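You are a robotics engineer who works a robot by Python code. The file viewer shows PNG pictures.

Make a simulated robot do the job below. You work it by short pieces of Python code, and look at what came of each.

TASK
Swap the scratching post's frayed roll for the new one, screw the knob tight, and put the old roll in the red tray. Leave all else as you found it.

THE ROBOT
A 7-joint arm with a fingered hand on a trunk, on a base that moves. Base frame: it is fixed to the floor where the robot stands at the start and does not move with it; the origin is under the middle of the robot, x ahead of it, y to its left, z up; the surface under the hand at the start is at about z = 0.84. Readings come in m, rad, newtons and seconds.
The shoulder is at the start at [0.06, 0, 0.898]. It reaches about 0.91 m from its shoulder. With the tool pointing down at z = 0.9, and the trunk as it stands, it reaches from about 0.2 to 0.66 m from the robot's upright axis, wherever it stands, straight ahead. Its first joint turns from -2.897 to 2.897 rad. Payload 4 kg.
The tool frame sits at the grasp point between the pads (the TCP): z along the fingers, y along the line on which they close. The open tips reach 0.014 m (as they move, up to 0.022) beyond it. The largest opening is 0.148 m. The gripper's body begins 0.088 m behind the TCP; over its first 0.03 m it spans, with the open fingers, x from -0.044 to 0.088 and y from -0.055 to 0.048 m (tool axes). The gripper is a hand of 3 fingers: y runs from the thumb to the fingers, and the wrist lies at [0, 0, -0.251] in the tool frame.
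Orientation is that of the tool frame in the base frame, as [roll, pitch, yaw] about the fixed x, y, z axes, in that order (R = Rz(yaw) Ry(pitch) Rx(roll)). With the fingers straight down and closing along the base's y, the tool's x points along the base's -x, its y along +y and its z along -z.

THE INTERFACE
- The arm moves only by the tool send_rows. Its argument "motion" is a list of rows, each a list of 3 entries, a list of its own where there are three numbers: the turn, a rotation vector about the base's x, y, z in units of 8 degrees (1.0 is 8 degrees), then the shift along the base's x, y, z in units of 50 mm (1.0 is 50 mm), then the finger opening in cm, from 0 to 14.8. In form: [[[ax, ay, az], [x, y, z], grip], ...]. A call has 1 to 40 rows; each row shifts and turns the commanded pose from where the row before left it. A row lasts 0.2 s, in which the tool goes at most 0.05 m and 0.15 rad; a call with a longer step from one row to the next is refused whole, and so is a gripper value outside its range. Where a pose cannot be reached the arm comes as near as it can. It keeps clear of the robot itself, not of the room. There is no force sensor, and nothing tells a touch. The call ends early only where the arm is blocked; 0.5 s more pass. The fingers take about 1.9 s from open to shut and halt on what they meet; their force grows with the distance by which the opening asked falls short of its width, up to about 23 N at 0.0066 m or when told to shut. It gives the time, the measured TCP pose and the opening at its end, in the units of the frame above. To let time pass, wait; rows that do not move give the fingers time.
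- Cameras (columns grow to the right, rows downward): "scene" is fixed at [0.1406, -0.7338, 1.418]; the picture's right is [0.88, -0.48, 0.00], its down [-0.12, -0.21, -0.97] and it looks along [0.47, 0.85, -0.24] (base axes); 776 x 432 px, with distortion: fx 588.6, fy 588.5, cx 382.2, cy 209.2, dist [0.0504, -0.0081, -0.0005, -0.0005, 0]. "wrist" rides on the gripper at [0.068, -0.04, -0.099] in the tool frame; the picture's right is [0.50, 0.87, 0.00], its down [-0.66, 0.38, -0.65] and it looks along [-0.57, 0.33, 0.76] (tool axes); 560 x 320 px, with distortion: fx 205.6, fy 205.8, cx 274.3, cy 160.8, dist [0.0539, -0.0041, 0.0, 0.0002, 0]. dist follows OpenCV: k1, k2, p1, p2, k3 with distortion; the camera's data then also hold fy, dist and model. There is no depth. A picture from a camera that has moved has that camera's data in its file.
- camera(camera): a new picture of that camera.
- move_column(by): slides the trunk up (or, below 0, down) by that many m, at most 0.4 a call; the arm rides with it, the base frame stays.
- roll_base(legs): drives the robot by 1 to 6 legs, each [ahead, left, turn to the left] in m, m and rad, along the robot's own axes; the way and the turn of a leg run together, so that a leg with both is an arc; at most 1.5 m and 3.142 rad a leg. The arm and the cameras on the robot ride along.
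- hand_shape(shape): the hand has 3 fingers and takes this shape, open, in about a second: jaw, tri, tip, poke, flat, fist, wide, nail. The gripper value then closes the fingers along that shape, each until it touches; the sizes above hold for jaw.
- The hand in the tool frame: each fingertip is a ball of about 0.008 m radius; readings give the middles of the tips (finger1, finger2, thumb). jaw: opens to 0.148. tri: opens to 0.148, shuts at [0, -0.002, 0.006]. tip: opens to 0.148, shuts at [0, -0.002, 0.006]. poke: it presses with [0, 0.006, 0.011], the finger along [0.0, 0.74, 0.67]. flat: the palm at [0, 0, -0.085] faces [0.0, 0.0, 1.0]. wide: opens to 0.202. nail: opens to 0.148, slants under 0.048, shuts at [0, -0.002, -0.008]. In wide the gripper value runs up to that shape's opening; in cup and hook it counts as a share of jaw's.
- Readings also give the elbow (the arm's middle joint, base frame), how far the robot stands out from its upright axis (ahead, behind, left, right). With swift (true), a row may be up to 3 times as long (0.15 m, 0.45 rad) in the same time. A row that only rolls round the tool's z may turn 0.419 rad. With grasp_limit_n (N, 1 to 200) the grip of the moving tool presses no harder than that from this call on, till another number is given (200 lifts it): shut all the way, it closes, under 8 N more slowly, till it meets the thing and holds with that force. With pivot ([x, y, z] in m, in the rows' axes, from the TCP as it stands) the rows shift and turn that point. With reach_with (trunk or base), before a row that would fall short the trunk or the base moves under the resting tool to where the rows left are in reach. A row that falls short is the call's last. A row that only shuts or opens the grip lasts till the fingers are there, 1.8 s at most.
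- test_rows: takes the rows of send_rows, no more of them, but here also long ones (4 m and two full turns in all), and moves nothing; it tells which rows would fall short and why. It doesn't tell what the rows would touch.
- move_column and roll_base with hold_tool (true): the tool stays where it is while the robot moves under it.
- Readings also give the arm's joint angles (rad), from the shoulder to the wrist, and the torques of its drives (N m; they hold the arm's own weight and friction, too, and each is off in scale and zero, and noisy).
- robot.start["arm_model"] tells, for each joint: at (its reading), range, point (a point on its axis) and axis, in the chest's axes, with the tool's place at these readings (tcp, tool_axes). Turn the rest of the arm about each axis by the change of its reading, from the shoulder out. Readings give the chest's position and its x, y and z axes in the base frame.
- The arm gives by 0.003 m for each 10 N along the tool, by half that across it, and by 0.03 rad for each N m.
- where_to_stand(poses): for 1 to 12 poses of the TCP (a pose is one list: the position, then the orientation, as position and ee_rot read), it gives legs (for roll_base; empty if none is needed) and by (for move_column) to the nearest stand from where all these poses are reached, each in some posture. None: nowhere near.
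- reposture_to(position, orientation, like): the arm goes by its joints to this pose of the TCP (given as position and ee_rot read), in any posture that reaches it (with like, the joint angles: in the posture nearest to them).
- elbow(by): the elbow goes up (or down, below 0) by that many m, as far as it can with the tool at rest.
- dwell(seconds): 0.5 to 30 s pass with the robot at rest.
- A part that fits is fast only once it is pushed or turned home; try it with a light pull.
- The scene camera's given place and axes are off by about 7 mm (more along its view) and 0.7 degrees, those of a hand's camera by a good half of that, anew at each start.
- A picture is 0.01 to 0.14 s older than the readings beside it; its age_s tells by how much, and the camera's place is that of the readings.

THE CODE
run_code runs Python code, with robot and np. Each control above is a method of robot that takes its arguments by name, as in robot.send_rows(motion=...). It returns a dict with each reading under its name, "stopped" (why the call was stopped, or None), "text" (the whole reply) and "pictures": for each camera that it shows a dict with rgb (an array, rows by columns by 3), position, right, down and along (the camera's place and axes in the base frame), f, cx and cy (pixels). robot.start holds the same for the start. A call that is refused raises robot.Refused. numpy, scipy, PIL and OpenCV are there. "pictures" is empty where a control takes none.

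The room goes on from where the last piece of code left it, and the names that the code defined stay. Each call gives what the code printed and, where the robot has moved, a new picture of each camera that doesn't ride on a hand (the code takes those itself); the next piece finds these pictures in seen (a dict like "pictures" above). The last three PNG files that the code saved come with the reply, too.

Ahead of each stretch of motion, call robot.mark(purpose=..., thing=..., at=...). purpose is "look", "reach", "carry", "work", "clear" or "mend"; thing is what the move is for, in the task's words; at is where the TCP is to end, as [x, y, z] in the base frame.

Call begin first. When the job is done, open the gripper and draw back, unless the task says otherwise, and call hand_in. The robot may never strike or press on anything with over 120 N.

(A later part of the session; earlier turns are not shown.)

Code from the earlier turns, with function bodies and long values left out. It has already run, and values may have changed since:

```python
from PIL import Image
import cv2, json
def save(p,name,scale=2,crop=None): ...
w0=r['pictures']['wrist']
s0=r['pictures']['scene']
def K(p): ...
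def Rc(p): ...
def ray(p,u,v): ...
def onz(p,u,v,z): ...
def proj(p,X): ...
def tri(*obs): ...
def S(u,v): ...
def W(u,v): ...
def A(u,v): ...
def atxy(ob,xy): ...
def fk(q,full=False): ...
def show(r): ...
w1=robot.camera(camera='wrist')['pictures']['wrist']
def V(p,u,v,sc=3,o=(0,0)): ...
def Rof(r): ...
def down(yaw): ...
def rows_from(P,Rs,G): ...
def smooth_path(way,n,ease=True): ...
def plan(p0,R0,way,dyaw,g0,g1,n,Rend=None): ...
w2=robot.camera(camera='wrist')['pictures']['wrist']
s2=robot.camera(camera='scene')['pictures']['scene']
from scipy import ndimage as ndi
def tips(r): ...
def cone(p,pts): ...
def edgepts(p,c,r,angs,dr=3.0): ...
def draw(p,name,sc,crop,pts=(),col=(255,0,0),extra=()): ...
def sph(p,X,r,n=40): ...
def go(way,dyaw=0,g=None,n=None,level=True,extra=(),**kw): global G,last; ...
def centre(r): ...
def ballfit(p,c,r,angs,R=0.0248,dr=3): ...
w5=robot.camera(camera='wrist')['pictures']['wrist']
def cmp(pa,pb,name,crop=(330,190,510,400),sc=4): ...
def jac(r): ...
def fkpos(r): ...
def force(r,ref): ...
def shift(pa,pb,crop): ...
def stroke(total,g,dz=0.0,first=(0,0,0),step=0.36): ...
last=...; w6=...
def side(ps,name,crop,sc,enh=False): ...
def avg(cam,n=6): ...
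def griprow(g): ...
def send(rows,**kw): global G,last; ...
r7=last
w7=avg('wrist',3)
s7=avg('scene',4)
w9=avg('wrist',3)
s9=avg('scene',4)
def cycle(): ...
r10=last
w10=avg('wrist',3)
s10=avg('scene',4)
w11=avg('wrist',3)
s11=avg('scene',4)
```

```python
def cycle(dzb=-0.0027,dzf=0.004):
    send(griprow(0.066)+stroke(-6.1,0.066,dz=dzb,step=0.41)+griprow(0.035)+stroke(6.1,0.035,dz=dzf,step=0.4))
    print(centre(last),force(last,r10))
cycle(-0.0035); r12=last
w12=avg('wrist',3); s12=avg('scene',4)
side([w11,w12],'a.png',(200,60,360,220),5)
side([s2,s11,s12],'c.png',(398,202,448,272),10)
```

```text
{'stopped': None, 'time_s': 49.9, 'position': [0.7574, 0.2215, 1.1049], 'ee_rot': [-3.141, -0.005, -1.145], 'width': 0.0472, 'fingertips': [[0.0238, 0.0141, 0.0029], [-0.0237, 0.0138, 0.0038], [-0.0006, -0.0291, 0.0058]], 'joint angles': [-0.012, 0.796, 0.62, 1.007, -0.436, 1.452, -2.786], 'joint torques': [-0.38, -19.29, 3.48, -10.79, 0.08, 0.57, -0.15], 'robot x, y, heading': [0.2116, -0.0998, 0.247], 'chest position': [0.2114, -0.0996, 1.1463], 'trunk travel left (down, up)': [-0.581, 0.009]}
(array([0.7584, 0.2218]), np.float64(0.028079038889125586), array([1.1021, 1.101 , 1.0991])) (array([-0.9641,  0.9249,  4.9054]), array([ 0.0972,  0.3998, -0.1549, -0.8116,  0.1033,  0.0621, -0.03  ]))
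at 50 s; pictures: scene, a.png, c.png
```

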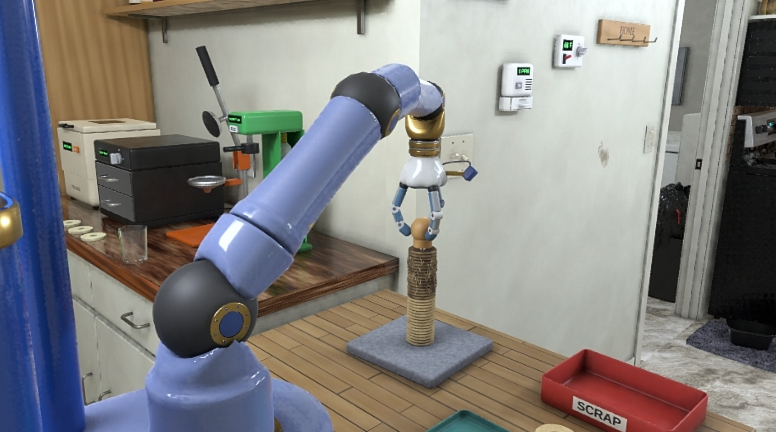

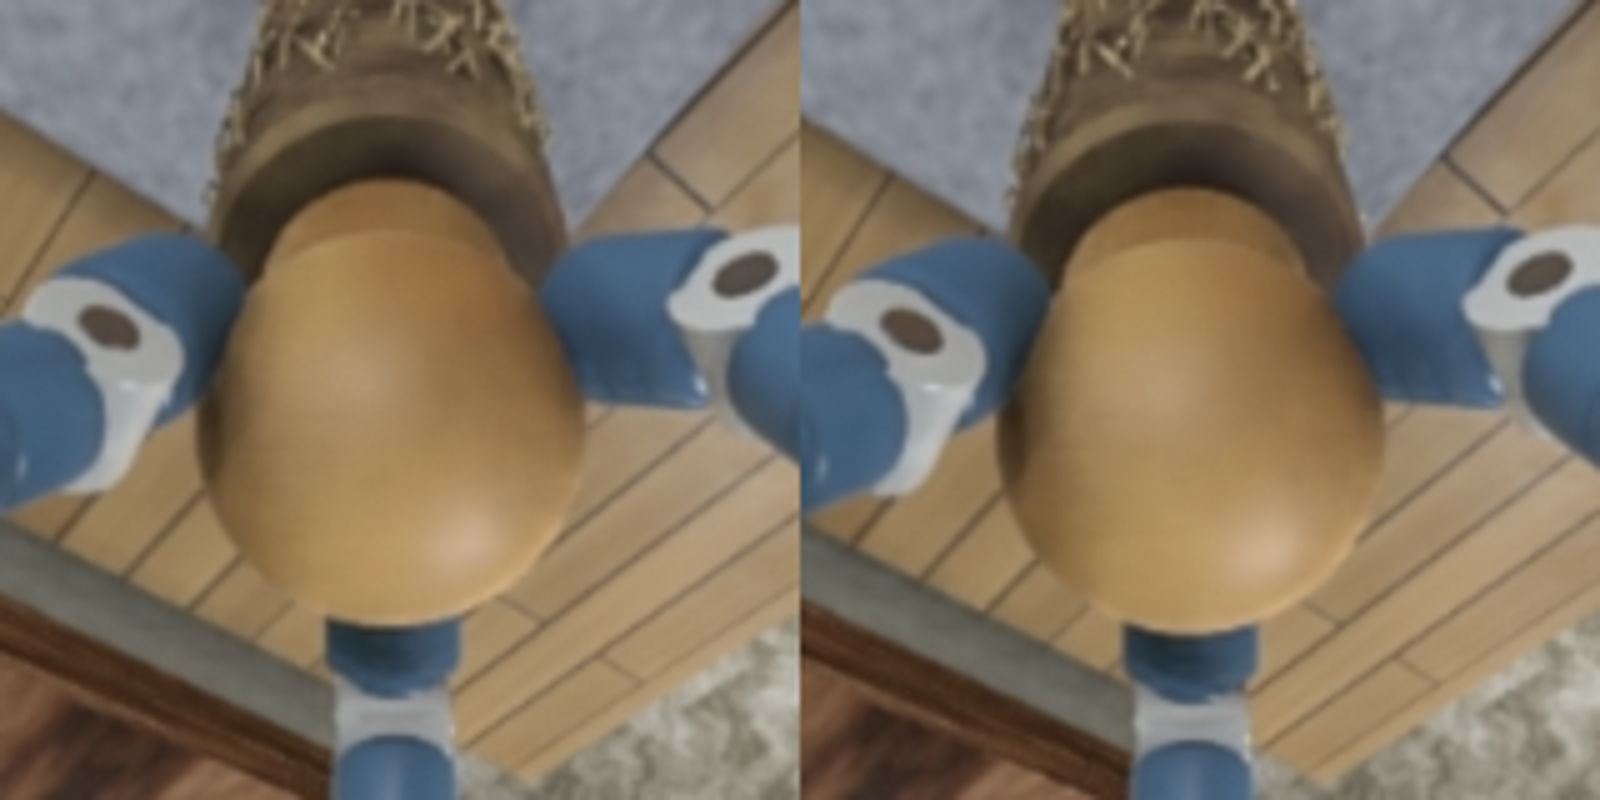

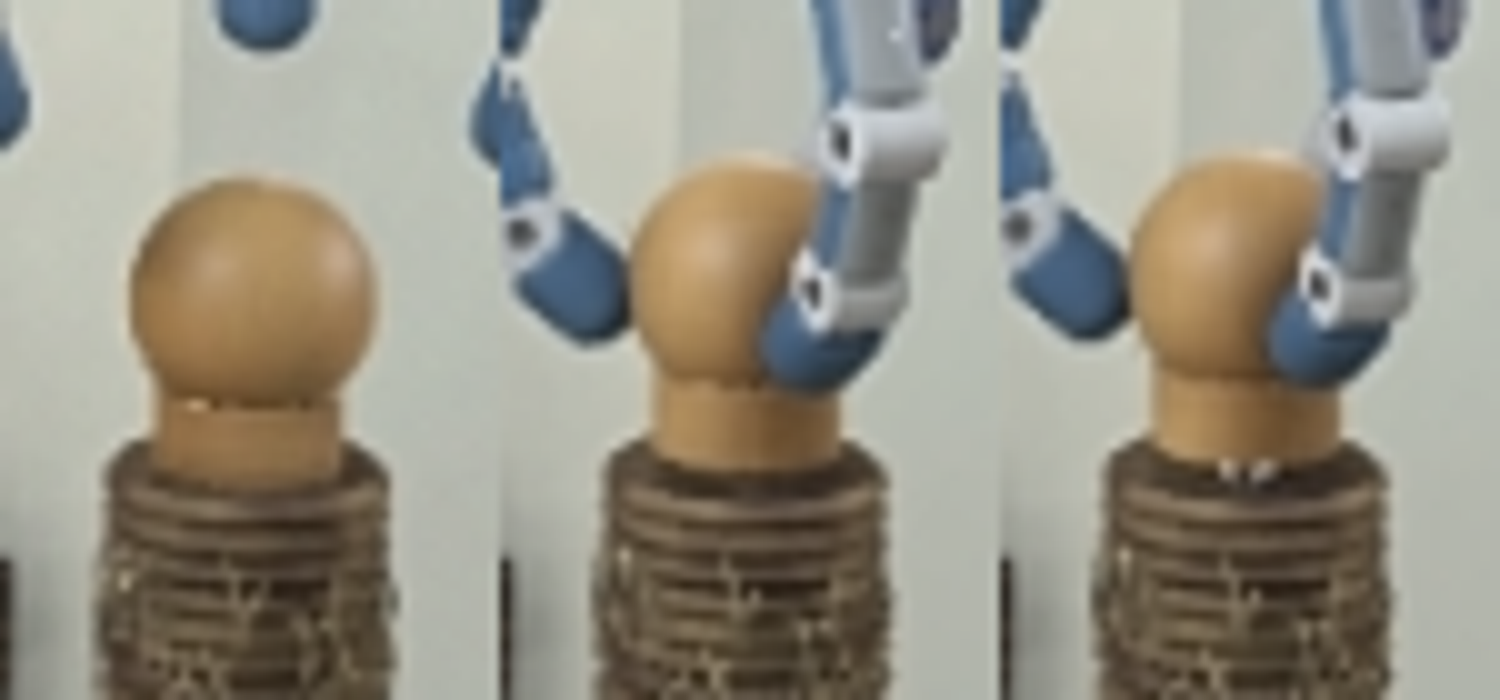

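```python
cycle(); r13=last
w13=avg('wrist',3); s13=avg('scene',4)
side([w12,w13],'a.png',(200,60,360,220),5)
side([s2,s12,s13],'c.png',(398,202,448,272),10)
```

```text
{'stopped': None, 'time_s': 59.4, 'position': [0.7567, 0.2194, 1.1077], 'ee_rot': [3.141, -0.005, -1.143], 'width': 0.046, 'fingertips': [[0.0225, 0.0132, 0.0036], [-0.0239, 0.0135, 0.0048], [0.0007, -0.0302, 0.0053]], 'joint angles': [-0.023, 0.789, 0.597, 1.0, -0.417, 1.461, -2.796], 'joint torques': [-2.51, -16.67, 3.04, -7.81, 0.43, -0.1, -0.06], 'robot x, y, heading': [0.2116, -0.0998, 0.247], 'chest position': [0.2112, -0.1002, 1.1461], 'trunk travel left (down, up)': [-0.581, 0.009]}
(array([0.7584, 0.2211]), np.float64(0.027967506672580827), array([1.1042, 1.1028, 1.1024])) (array([-0.6985,  3.8754, -1.4732]), array([-0.6749, -0.4601, -0.8713,  0.5192, -0.0349, -0.0469,  0.0601]))
at 59 s; pictures: scene, a.png, c.png
```

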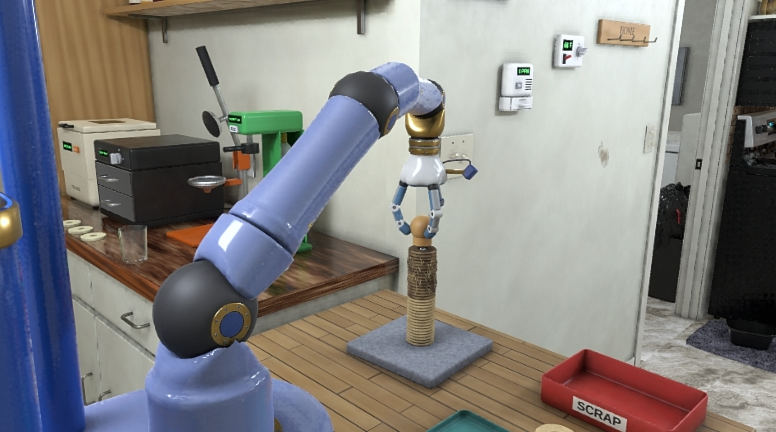

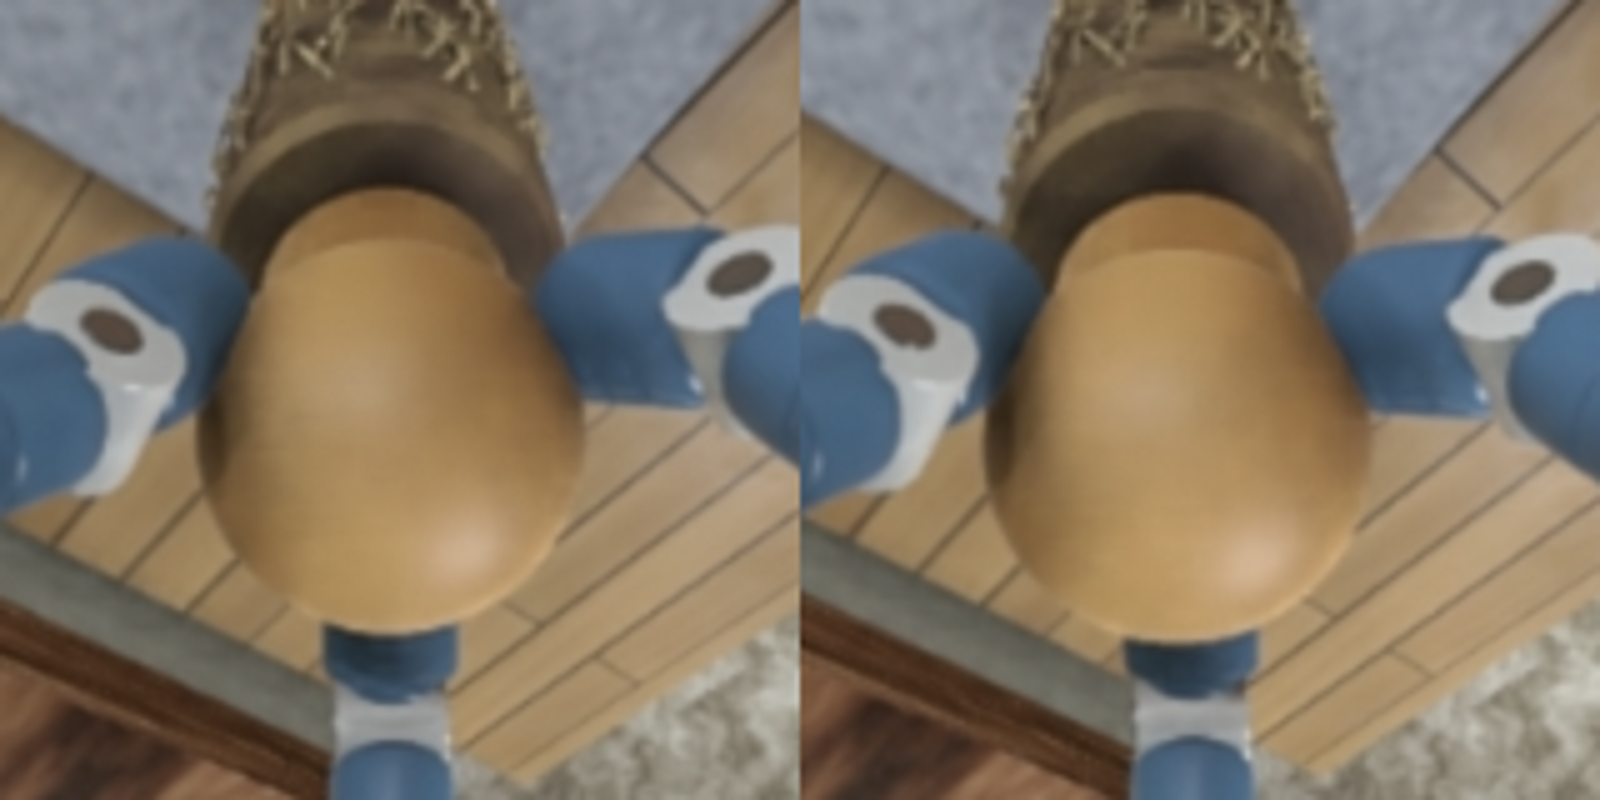

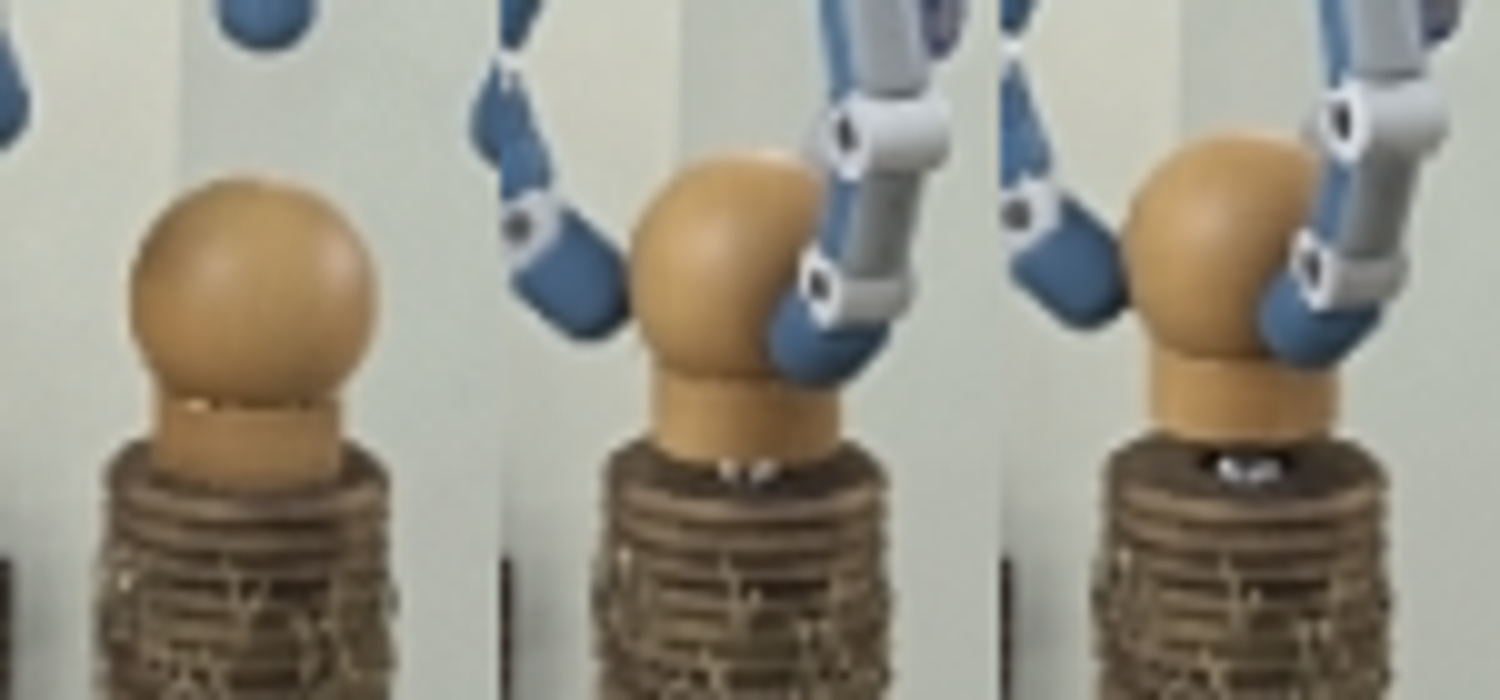

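```python
robot.mark(purpose='carry',thing='knob',at=[0.64,-0.06,0.875])
p=np.array(last['position'])
go([[p[0],p[1],1.135],[p[0]-0.005,p[1]-0.012,1.145],[0.735,0.165,1.14]],dyaw=-0.15,n=6); r14=last
w14=avg('wrist',3); s14=avg('scene',6)
save(w14,'w.png',3); save(s14,'a.png',12,(390,195,470,275))
```

```text
{'stopped': None, 'time_s': 61.6, 'position': [0.7346, 0.1662, 1.1381], 'ee_rot': [-3.14, 0.002, -1.294], 'width': 0.046, 'fingertips': [[0.0224, 0.0117, 0.0043], [-0.025, 0.0132, 0.0051], [0.0007, -0.0302, 0.0053]], 'joint angles': [0.119, 0.604, 0.602, 1.22, -0.33, 1.412, -2.716], 'joint torques': [-0.7, -14.68, 2.56, -8.92, 0.0, -0.36, -0.13], 'robot x, y, heading': [0.2116, -0.0998, 0.247], 'chest position': [0.2111, -0.1, 1.1461], 'trunk travel left (down, up)': [-0.581, 0.009]}
at 62 s; pictures: scene, w.png, a.png
```

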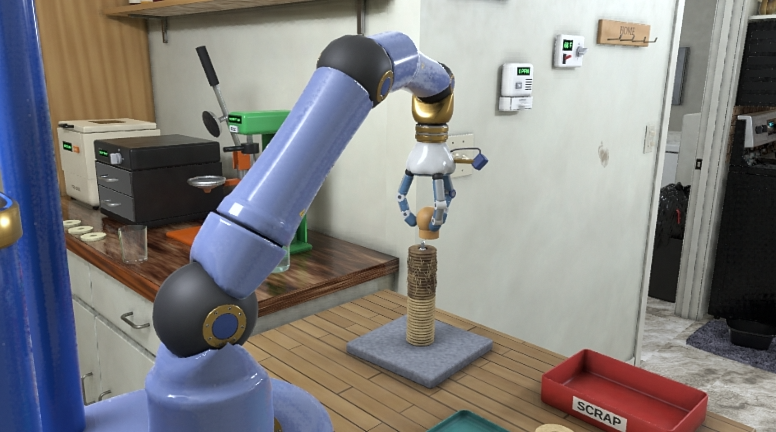

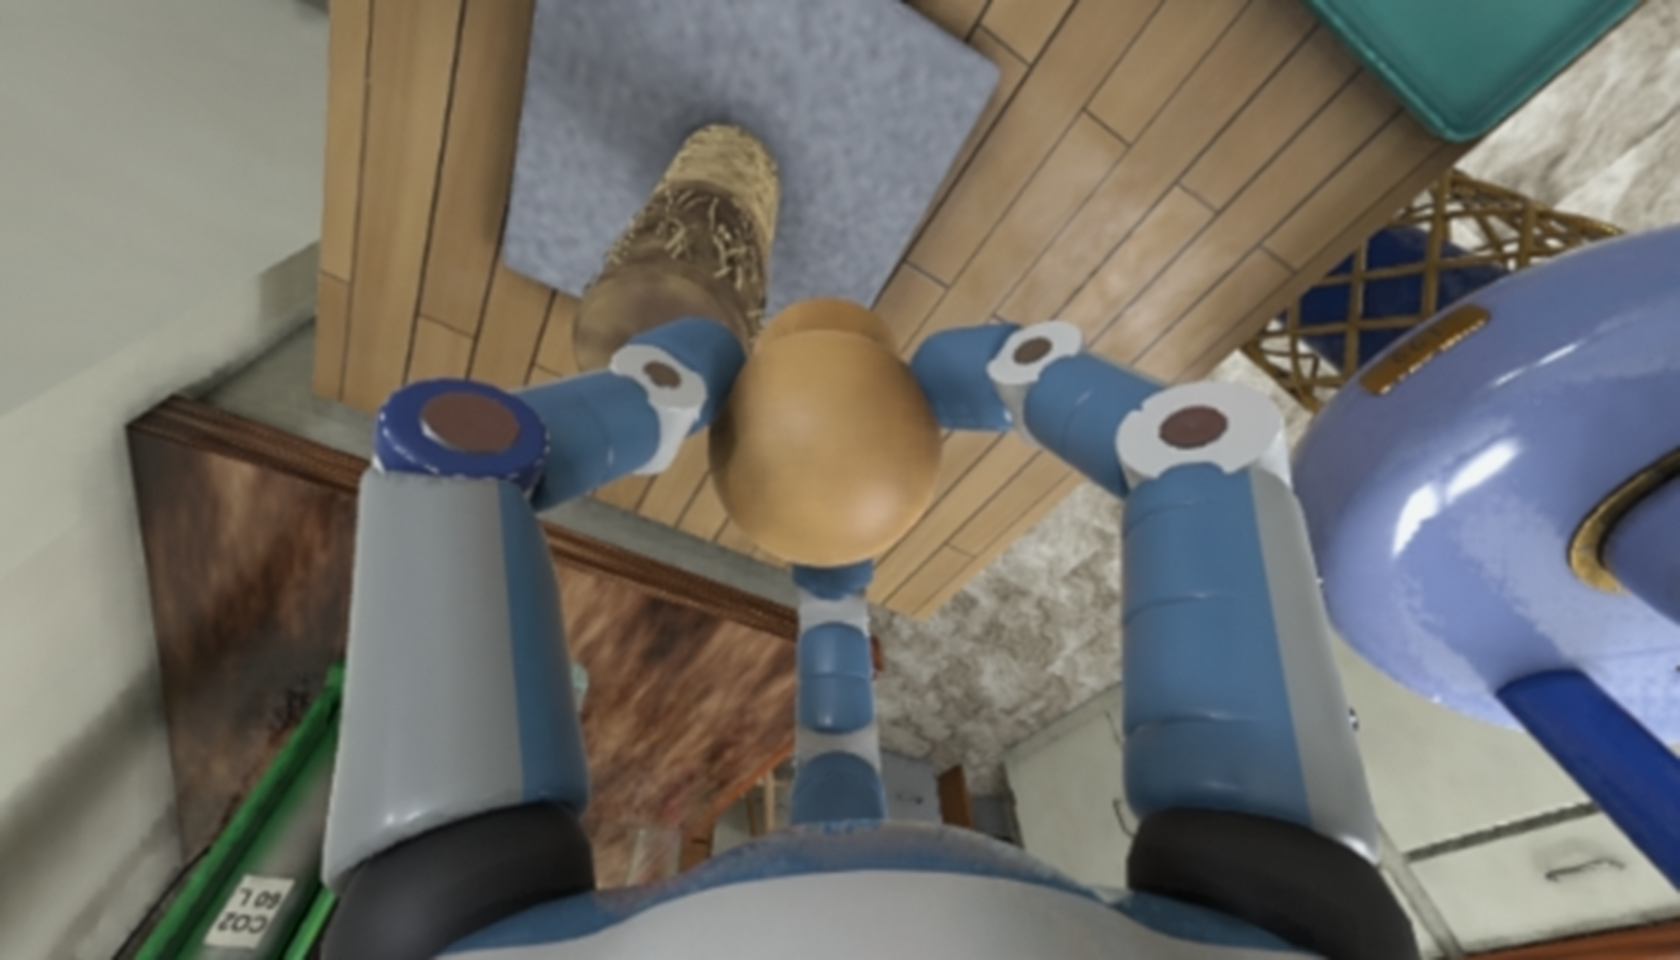

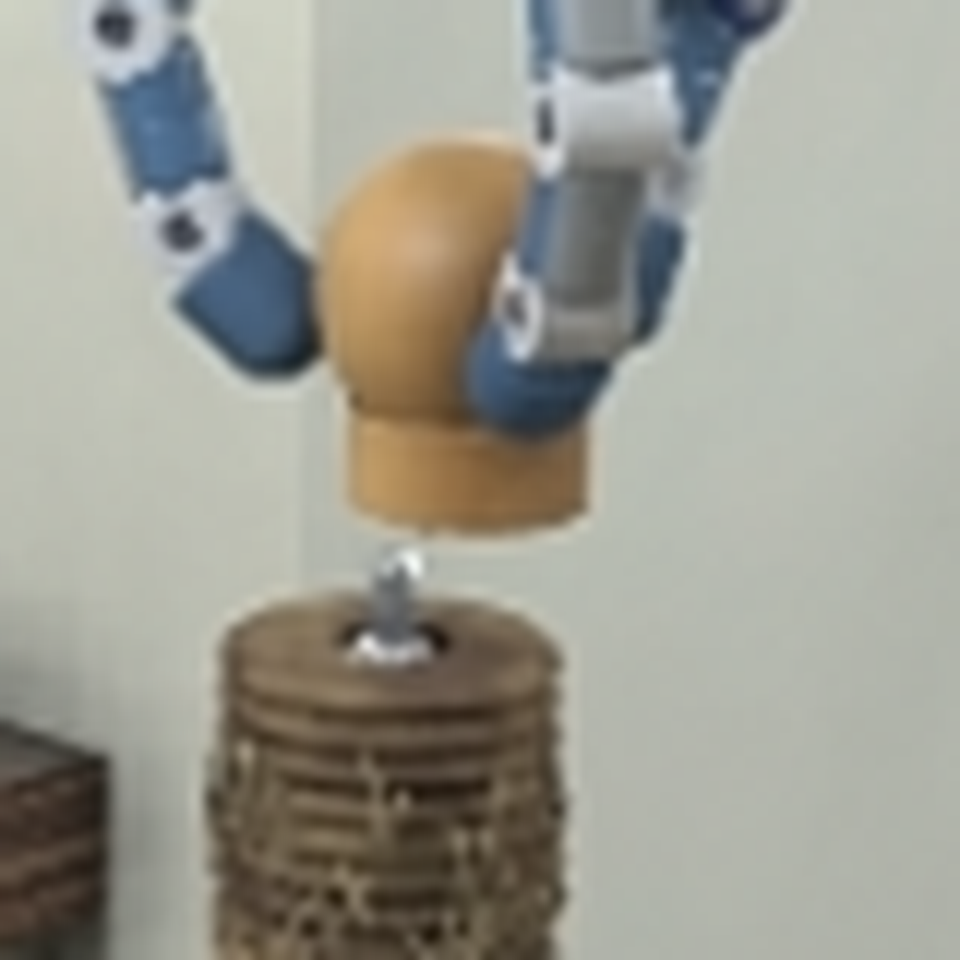

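```python
def ortho(p,z,x0,x1,y0,y1,res=0.001):
    xs=np.arange(x0,x1,res);ys=np.arange(y0,y1,res);X,Y=np.meshgrid(xs,ys,indexing='ij')
    P=np.stack([X.ravel(),Y.ravel(),np.full(X.size,z)],1)
    c=(P-np.array(p['position']))@Rc(p)
    x=c[:,0]/c[:,2];y=c[:,1]/c[:,2];r2=x*x+y*y;k=p['dist'];f=1+k[0]*r2+k[1]*r2*r2
    u=(x*f+2*k[2]*x*y+k[3]*(r2+2*x*x))*p['f']+p['cx'];v=(y*f+k[2]*(r2+2*y*y)+2*k[3]*x*y)*p['fy']+p['cy']
    bad=(c[:,2]<0.01)|(r2>3.2);u[bad]=-10
    return cv2.remap(np.asarray(p['rgb']).astype(np.float32),u.reshape(X.shape).astype(np.float32),v.reshape(X.shape).astype(np.float32),cv2.INTER_CUBIC)
ims=[ortho(p,0.828,0.35,0.85,-0.15,0.45)[::-1,::-1] for p in (w0,w1,w2,w14,w6,s0)]
Image.fromarray(np.clip(np.vstack([np.hstack(ims[:3]),np.hstack(ims[3:])]),0,255).astype(np.uint8)).save('a.png')
def hp(a):
    g=a.mean(2);return ndi.gaussian_filter(g,1.2)-ndi.gaussian_filter(g,5)
reg=(0.52,0.62,0.03,0.13)
base=[w0,w1,w2,w14,w5,s0]
obs=[]
ref=hp(ortho(w14,0.828,*reg))
for p in base:
    big=hp(ortho(p,0.828,reg[0]-.015,reg[1]+.015,reg[2]-.015,reg[3]+.015))
    m=cv2.matchTemplate(big.astype(np.float32),ref.astype(np.float32),cv2.TM_CCOEFF_NORMED);i,j=np.unravel_index(m.argmax(),m.shape)
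    X=np.array([0.57+(i-15)*.001,0.08+(j-15)*.001,0.828]);print(m.max(),i-15,j-15)
    if m.max()>0.55: obs.append((p,*proj(p,X)[0]))
print(tri(*obs))
```

```text
0.84176224 6 4
0.81084 5 3
0.82382494 0 -3
0.98299956 0 0
0.32001793 -2 8
0.8015597 2 15
(array([0.5723, 0.0813, 0.8345]), [0.00047378378241769343, 0.0029339146094067414, 0.0028408199234584122, 0.0013503164083451872, 0.00665991407879298])
at 62 s; pictures: a.png
```

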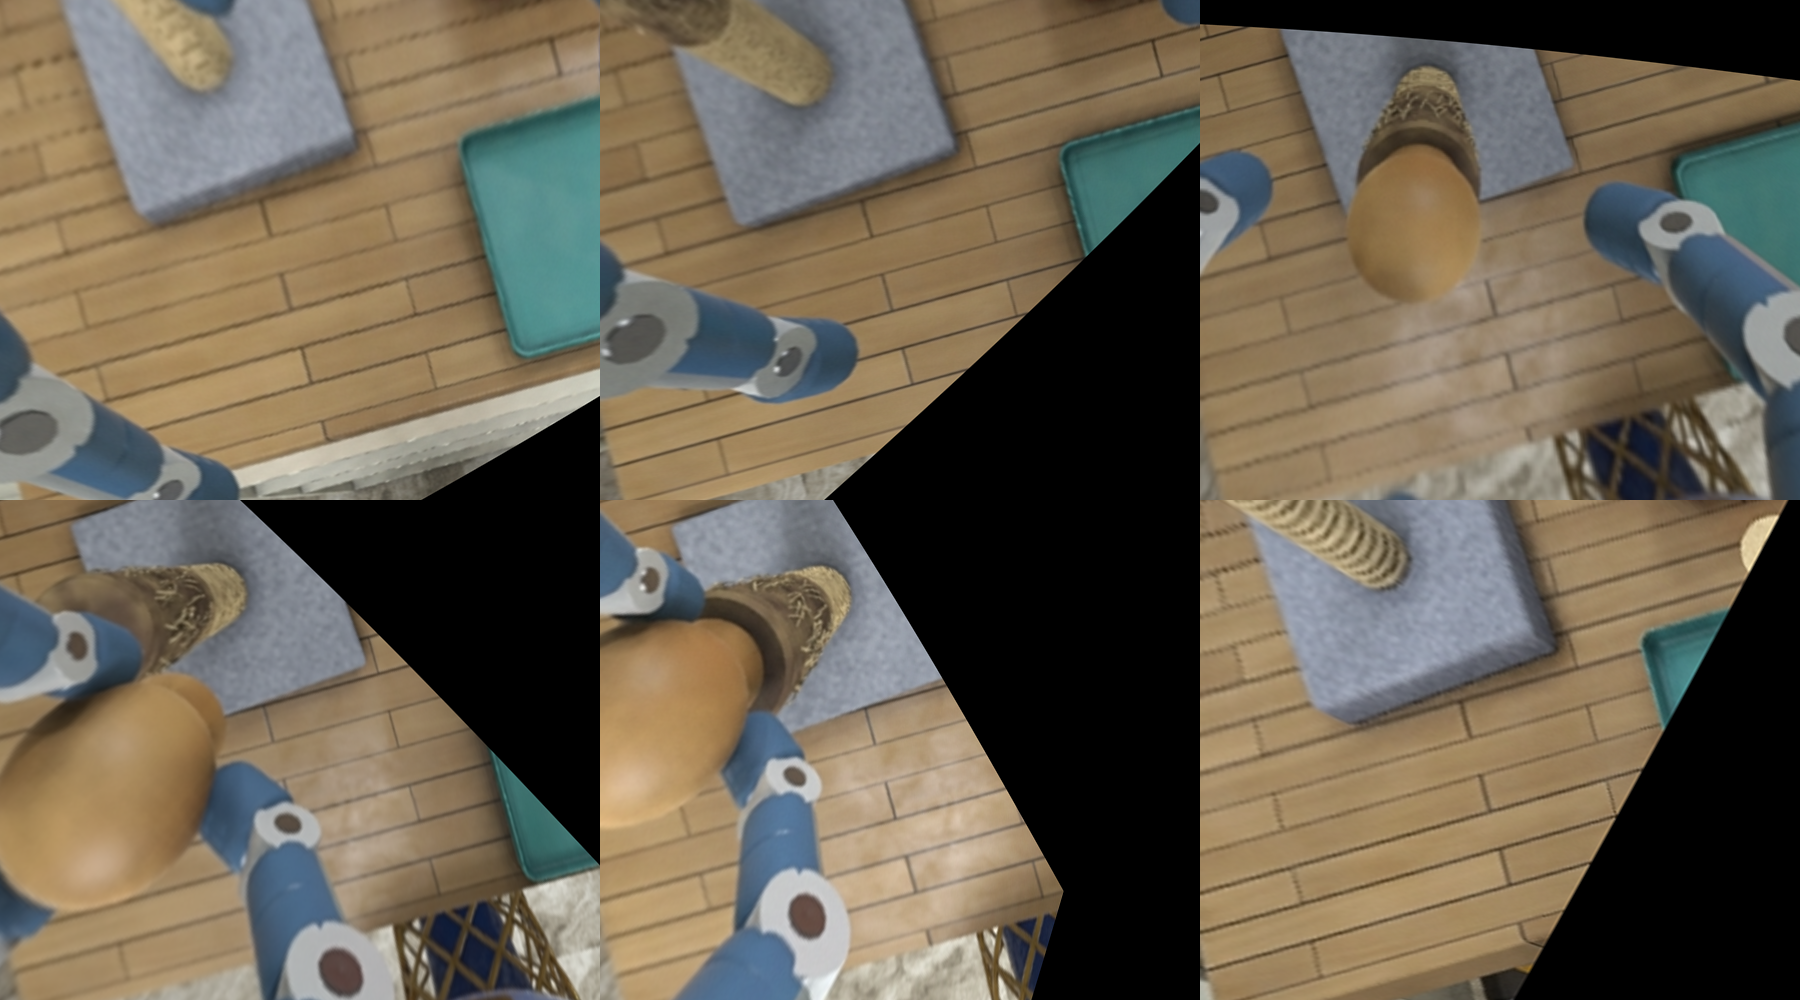

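```python
KN=np.array([0.635,-0.085])
robot.mark(purpose='carry',thing='knob',at=[KN[0],KN[1],0.882])
go([[0.68,0.03,1.10],[KN[0],KN[1],0.98],[KN[0],KN[1],0.892]],dyaw=-0.6,n=13); r15=last
w15=avg('wrist',3); save(w15,'w.png',3)
```

```text
{'stopped': None, 'time_s': 64.7, 'position': [0.6364, -0.0849, 0.8917], 'ee_rot': [3.138, -0.003, -1.897], 'width': 0.046, 'fingertips': [[0.0224, 0.0117, 0.0043], [-0.025, 0.0132, 0.0051], [0.0007, -0.0302, 0.0053]], 'joint angles': [0.503, 0.538, 0.284, 2.183, -0.328, 0.463, -2.524], 'joint torques': [-0.7, -11.37, 1.51, -5.29, 0.11, -0.21, -0.09], 'robot x, y, heading': [0.2116, -0.0998, 0.247], 'chest position': [0.2107, -0.1001, 1.1461], 'trunk travel left (down, up)': [-0.581, 0.009]}
at 65 s; pictures: scene, w.png
```

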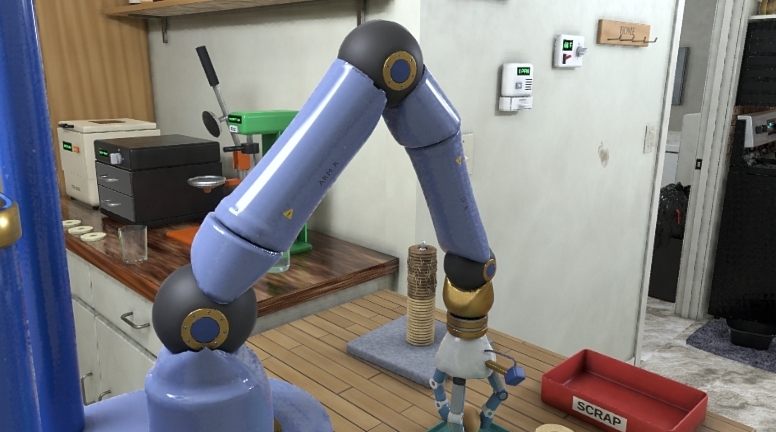

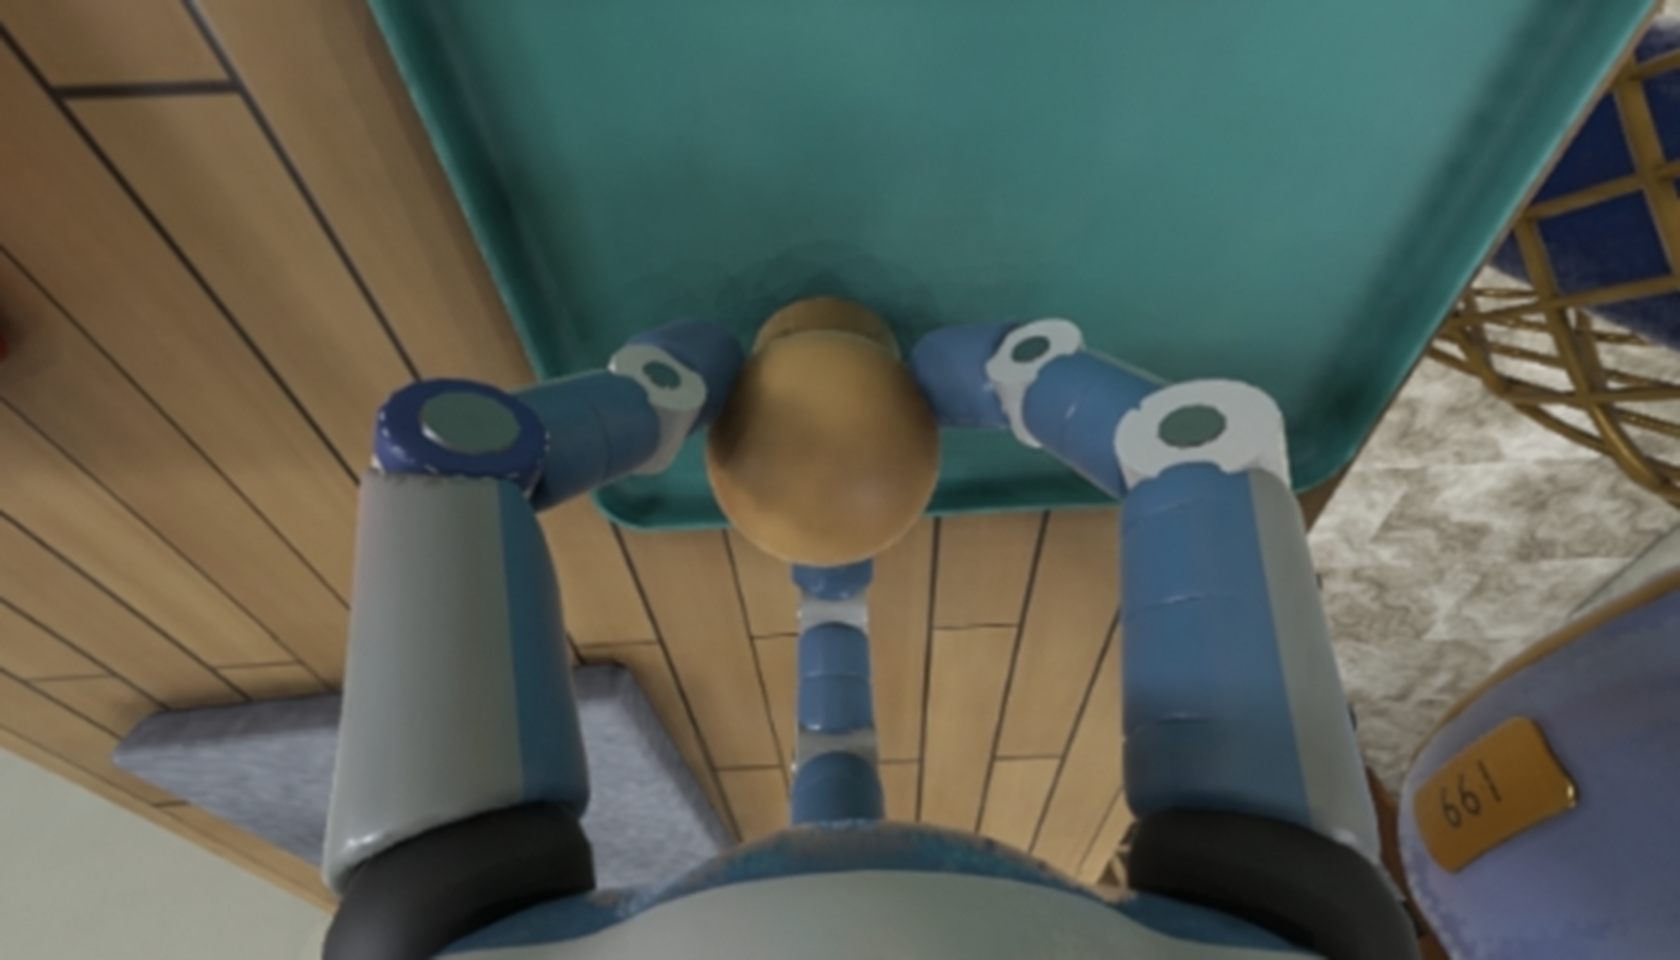

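```python
def planez(pa,pb,reg,zs=np.arange(0.82,0.85,0.001)):
    z=0.835;ref=hp(ortho(pa,z,*reg));big=hp(ortho(pb,z,reg[0]-.015,reg[1]+.015,reg[2]-.015,reg[3]+.015))
    m=cv2.matchTemplate(big.astype(np.float32),ref.astype(np.float32),cv2.TM_CCOEFF_NORMED);i,j=np.unravel_index(m.argmax(),m.shape)
    c=np.array([(reg[0]+reg[1])/2,(reg[2]+reg[3])/2,z]);X=c+[(i-15)*.001,(j-15)*.001,0]
    return m.max(),tri((pa,*proj(pa,c)[0]),(pb,*proj(pb,X)[0]))
for p in (w0,w1,w14,w2): print(planez(w15,p,(0.53,0.57,0.0,0.06)))
for p in (w0,w1): print(planez(w15,p,(0.735,0.785,-0.14,-0.08)))
send([[[0,0,0],[0,0,-0.006/0.05],3.5],[[0,0,0],[0,0,-0.004/0.05],3.5]]); print(force(last,r15))
```

```text
(np.float32(0.90610415), (array([0.5499, 0.0337, 0.8339]), [0.0019765488382920775, 0.0019765488382919795]))
(np.float32(0.51051444), (array([0.5459, 0.0459, 0.824 ]), [0.0038328714839494286, 0.003832871483949184]))
(np.float32(0.8845543), (array([0.549 , 0.0333, 0.8319]), [0.0009226473069447847, 0.000922647306944797]))
(np.float32(0.8280622), (array([0.55  , 0.0318, 0.8329]), [0.001224828915478947, 0.0012248289154788757]))
(np.float32(0.36053517), (array([ 0.7654, -0.1072,  0.8302]), [0.001855372498530293, 0.0018553724985304768]))
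(np.float32(0.41985342), (array([ 0.7676, -0.1079,  0.8272]), [0.001983188589419599, 0.0019831885894196393]))
{'stopped': None, 'time_s': 65.4, 'position': [0.6369, -0.0843, 0.8795], 'ee_rot': [3.138, -0.003, -1.895], 'width': 0.046, 'fingertips': [[0.0224, 0.0117, 0.0043], [-0.025, 0.0132, 0.0051], [0.0007, -0.0302, 0.0053]], 'joint angles': [0.487, 0.565, 0.267, 2.183, -0.346, 0.436, -2.508], 'joint torques': [-1.16, -12.49, 1.46, -4.46, -0.01, -0.34, -0.08], 'robot x, y, heading': [0.2116, -0.0998, 0.247], 'chest position': [0.211, -0.1001, 1.1461], 'trunk travel left (down, up)': [-0.581, 0.009]}
(array([-0.256 ,  0.2578,  2.0015]), array([-0.3654, -0.4843, -0.2473,  1.0074, -0.154 , -0.1734,  0.01  ]))
at 65 s; pictures: scene
```

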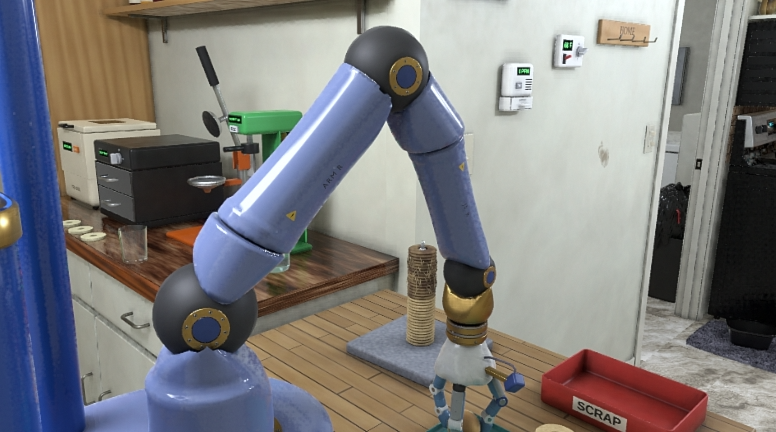

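```python
r16=last
send([[[0,0,0],[0,0,-0.003/0.05],3.5]]); print(force(last,r16),force(last,r15))
w16=avg('wrist',3); side([w15,w16],'a.png',(200,60,360,220),5)
```

```text
{'stopped': None, 'time_s': 65.8, 'position': [0.6368, -0.0853, 0.8798], 'ee_rot': [3.14, -0.003, -1.895], 'width': 0.046, 'fingertips': [[0.0224, 0.0117, 0.0043], [-0.0242, 0.0127, 0.0041], [0.0007, -0.0302, 0.0053]], 'joint angles': [0.485, 0.569, 0.265, 2.183, -0.347, 0.431, -2.506], 'joint torques': [-1.43, -10.17, 1.25, -4.07, -0.07, -0.46, -0.05], 'robot x, y, heading': [0.2116, -0.0998, 0.247], 'chest position': [0.2108, -0.1002, 1.1462], 'trunk travel left (down, up)': [-0.581, 0.009]}
(array([ 0.707 ,  0.1217, -6.5952]), array([-0.2246,  0.1296,  0.0099, -0.2871, -0.0497,  0.0622,  0.03  ])) (array([ 0.4459,  0.3834, -4.5776]), array([-0.5884, -0.3503, -0.2403,  0.7182, -0.2041, -0.1114,  0.04  ]))
at 66 s; pictures: scene, a.png
```

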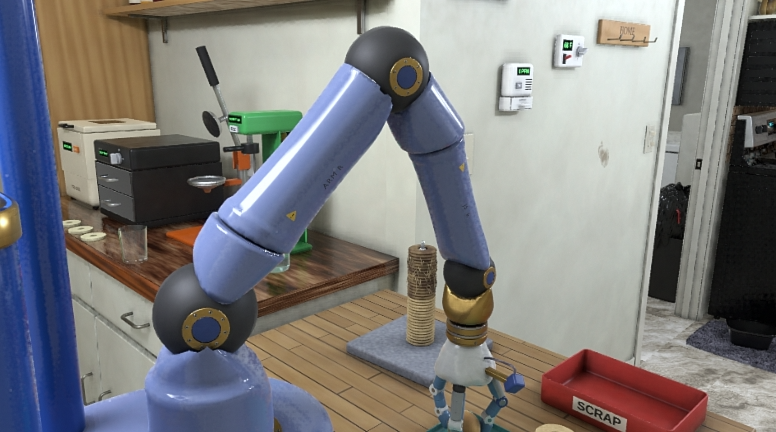

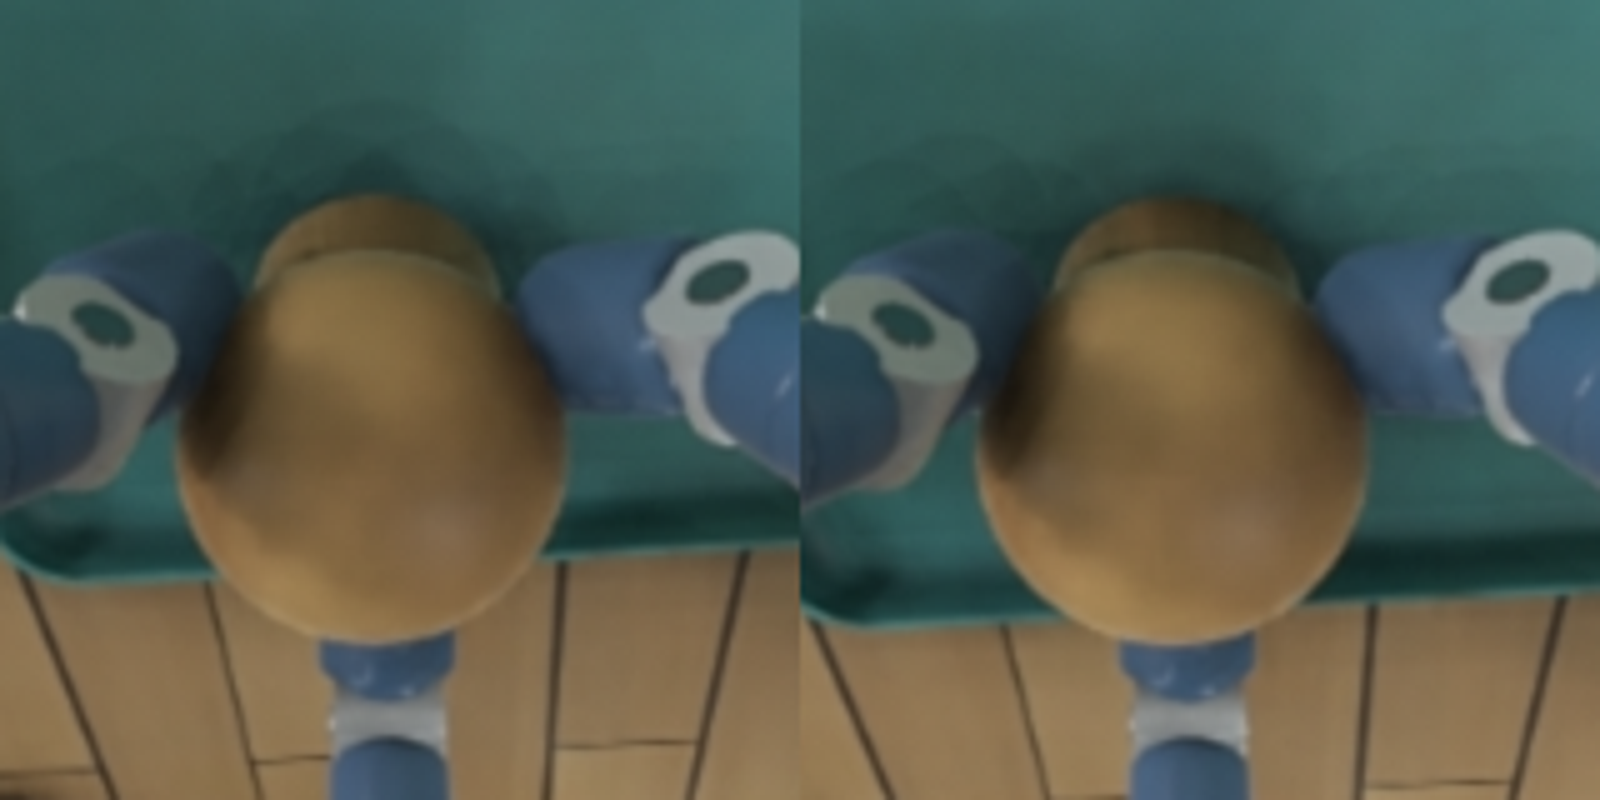

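```python
rK=last
robot.mark(purpose='clear',thing='knob',at=[KN[0],KN[1],0.94])
send(griprow(0.08)); rK2=last; wK=avg('wrist',3)
C=np.array([0.7575,0.2215])
robot.mark(purpose='reach',thing='frayed roll',at=[C[0],C[1],1.025])
p=np.array(last['position'])
go([[p[0],p[1],0.99],[0.69,0.06,1.13],[C[0],C[1],1.135],[C[0],C[1],1.09]],dyaw=0.6,g=0.085,n=16); r17=last
w17=avg('wrist',3); save(w17,'w.png',3); side([w16,wK],'a.png',(200,60,360,220),5)
s17=avg('scene',4); save(s17,'b.png',8,(380,190,480,300))
```

```text
{'stopped': None, 'time_s': 67.2, 'position': [0.6367, -0.0856, 0.878], 'ee_rot': [3.14, -0.003, -1.895], 'width': 0.0793, 'fingertips': [[0.0412, 0.0227, 0.006], [-0.0408, 0.024, 0.0065], [0.0, -0.0482, 0.0053]], 'joint angles': [0.483, 0.572, 0.264, 2.183, -0.349, 0.428, -2.505], 'joint torques': [-1.1, -11.6, 1.34, -4.64, 0.05, -0.25, -0.11], 'robot x, y, heading': [0.2116, -0.0998, 0.247], 'chest position': [0.2109, -0.1001, 1.1461], 'trunk travel left (down, up)': [-0.581, 0.009]}
{'stopped': None, 'time_s': 70.9, 'position': [0.7586, 0.2237, 1.0883], 'ee_rot': [-3.14, 0.004, -1.298], 'width': 0.0842, 'fingertips': [[0.0426, 0.0249, 0.0057], [-0.0436, 0.0248, 0.0066], [-0.0005, -0.0498, 0.0057]], 'joint angles': [-0.012, 0.805, 0.606, 1.035, -0.426, 1.414, -2.632], 'joint torques': [-0.23, -16.42, 2.86, -8.15, 0.1, -0.31, -0.08], 'robot x, y, heading': [0.2116, -0.0998, 0.247], 'chest position': [0.211, -0.0999, 1.1461], 'trunk travel left (down, up)': [-0.581, 0.009]}
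at 71 s; pictures: scene, w.png, a.png, b.png
```

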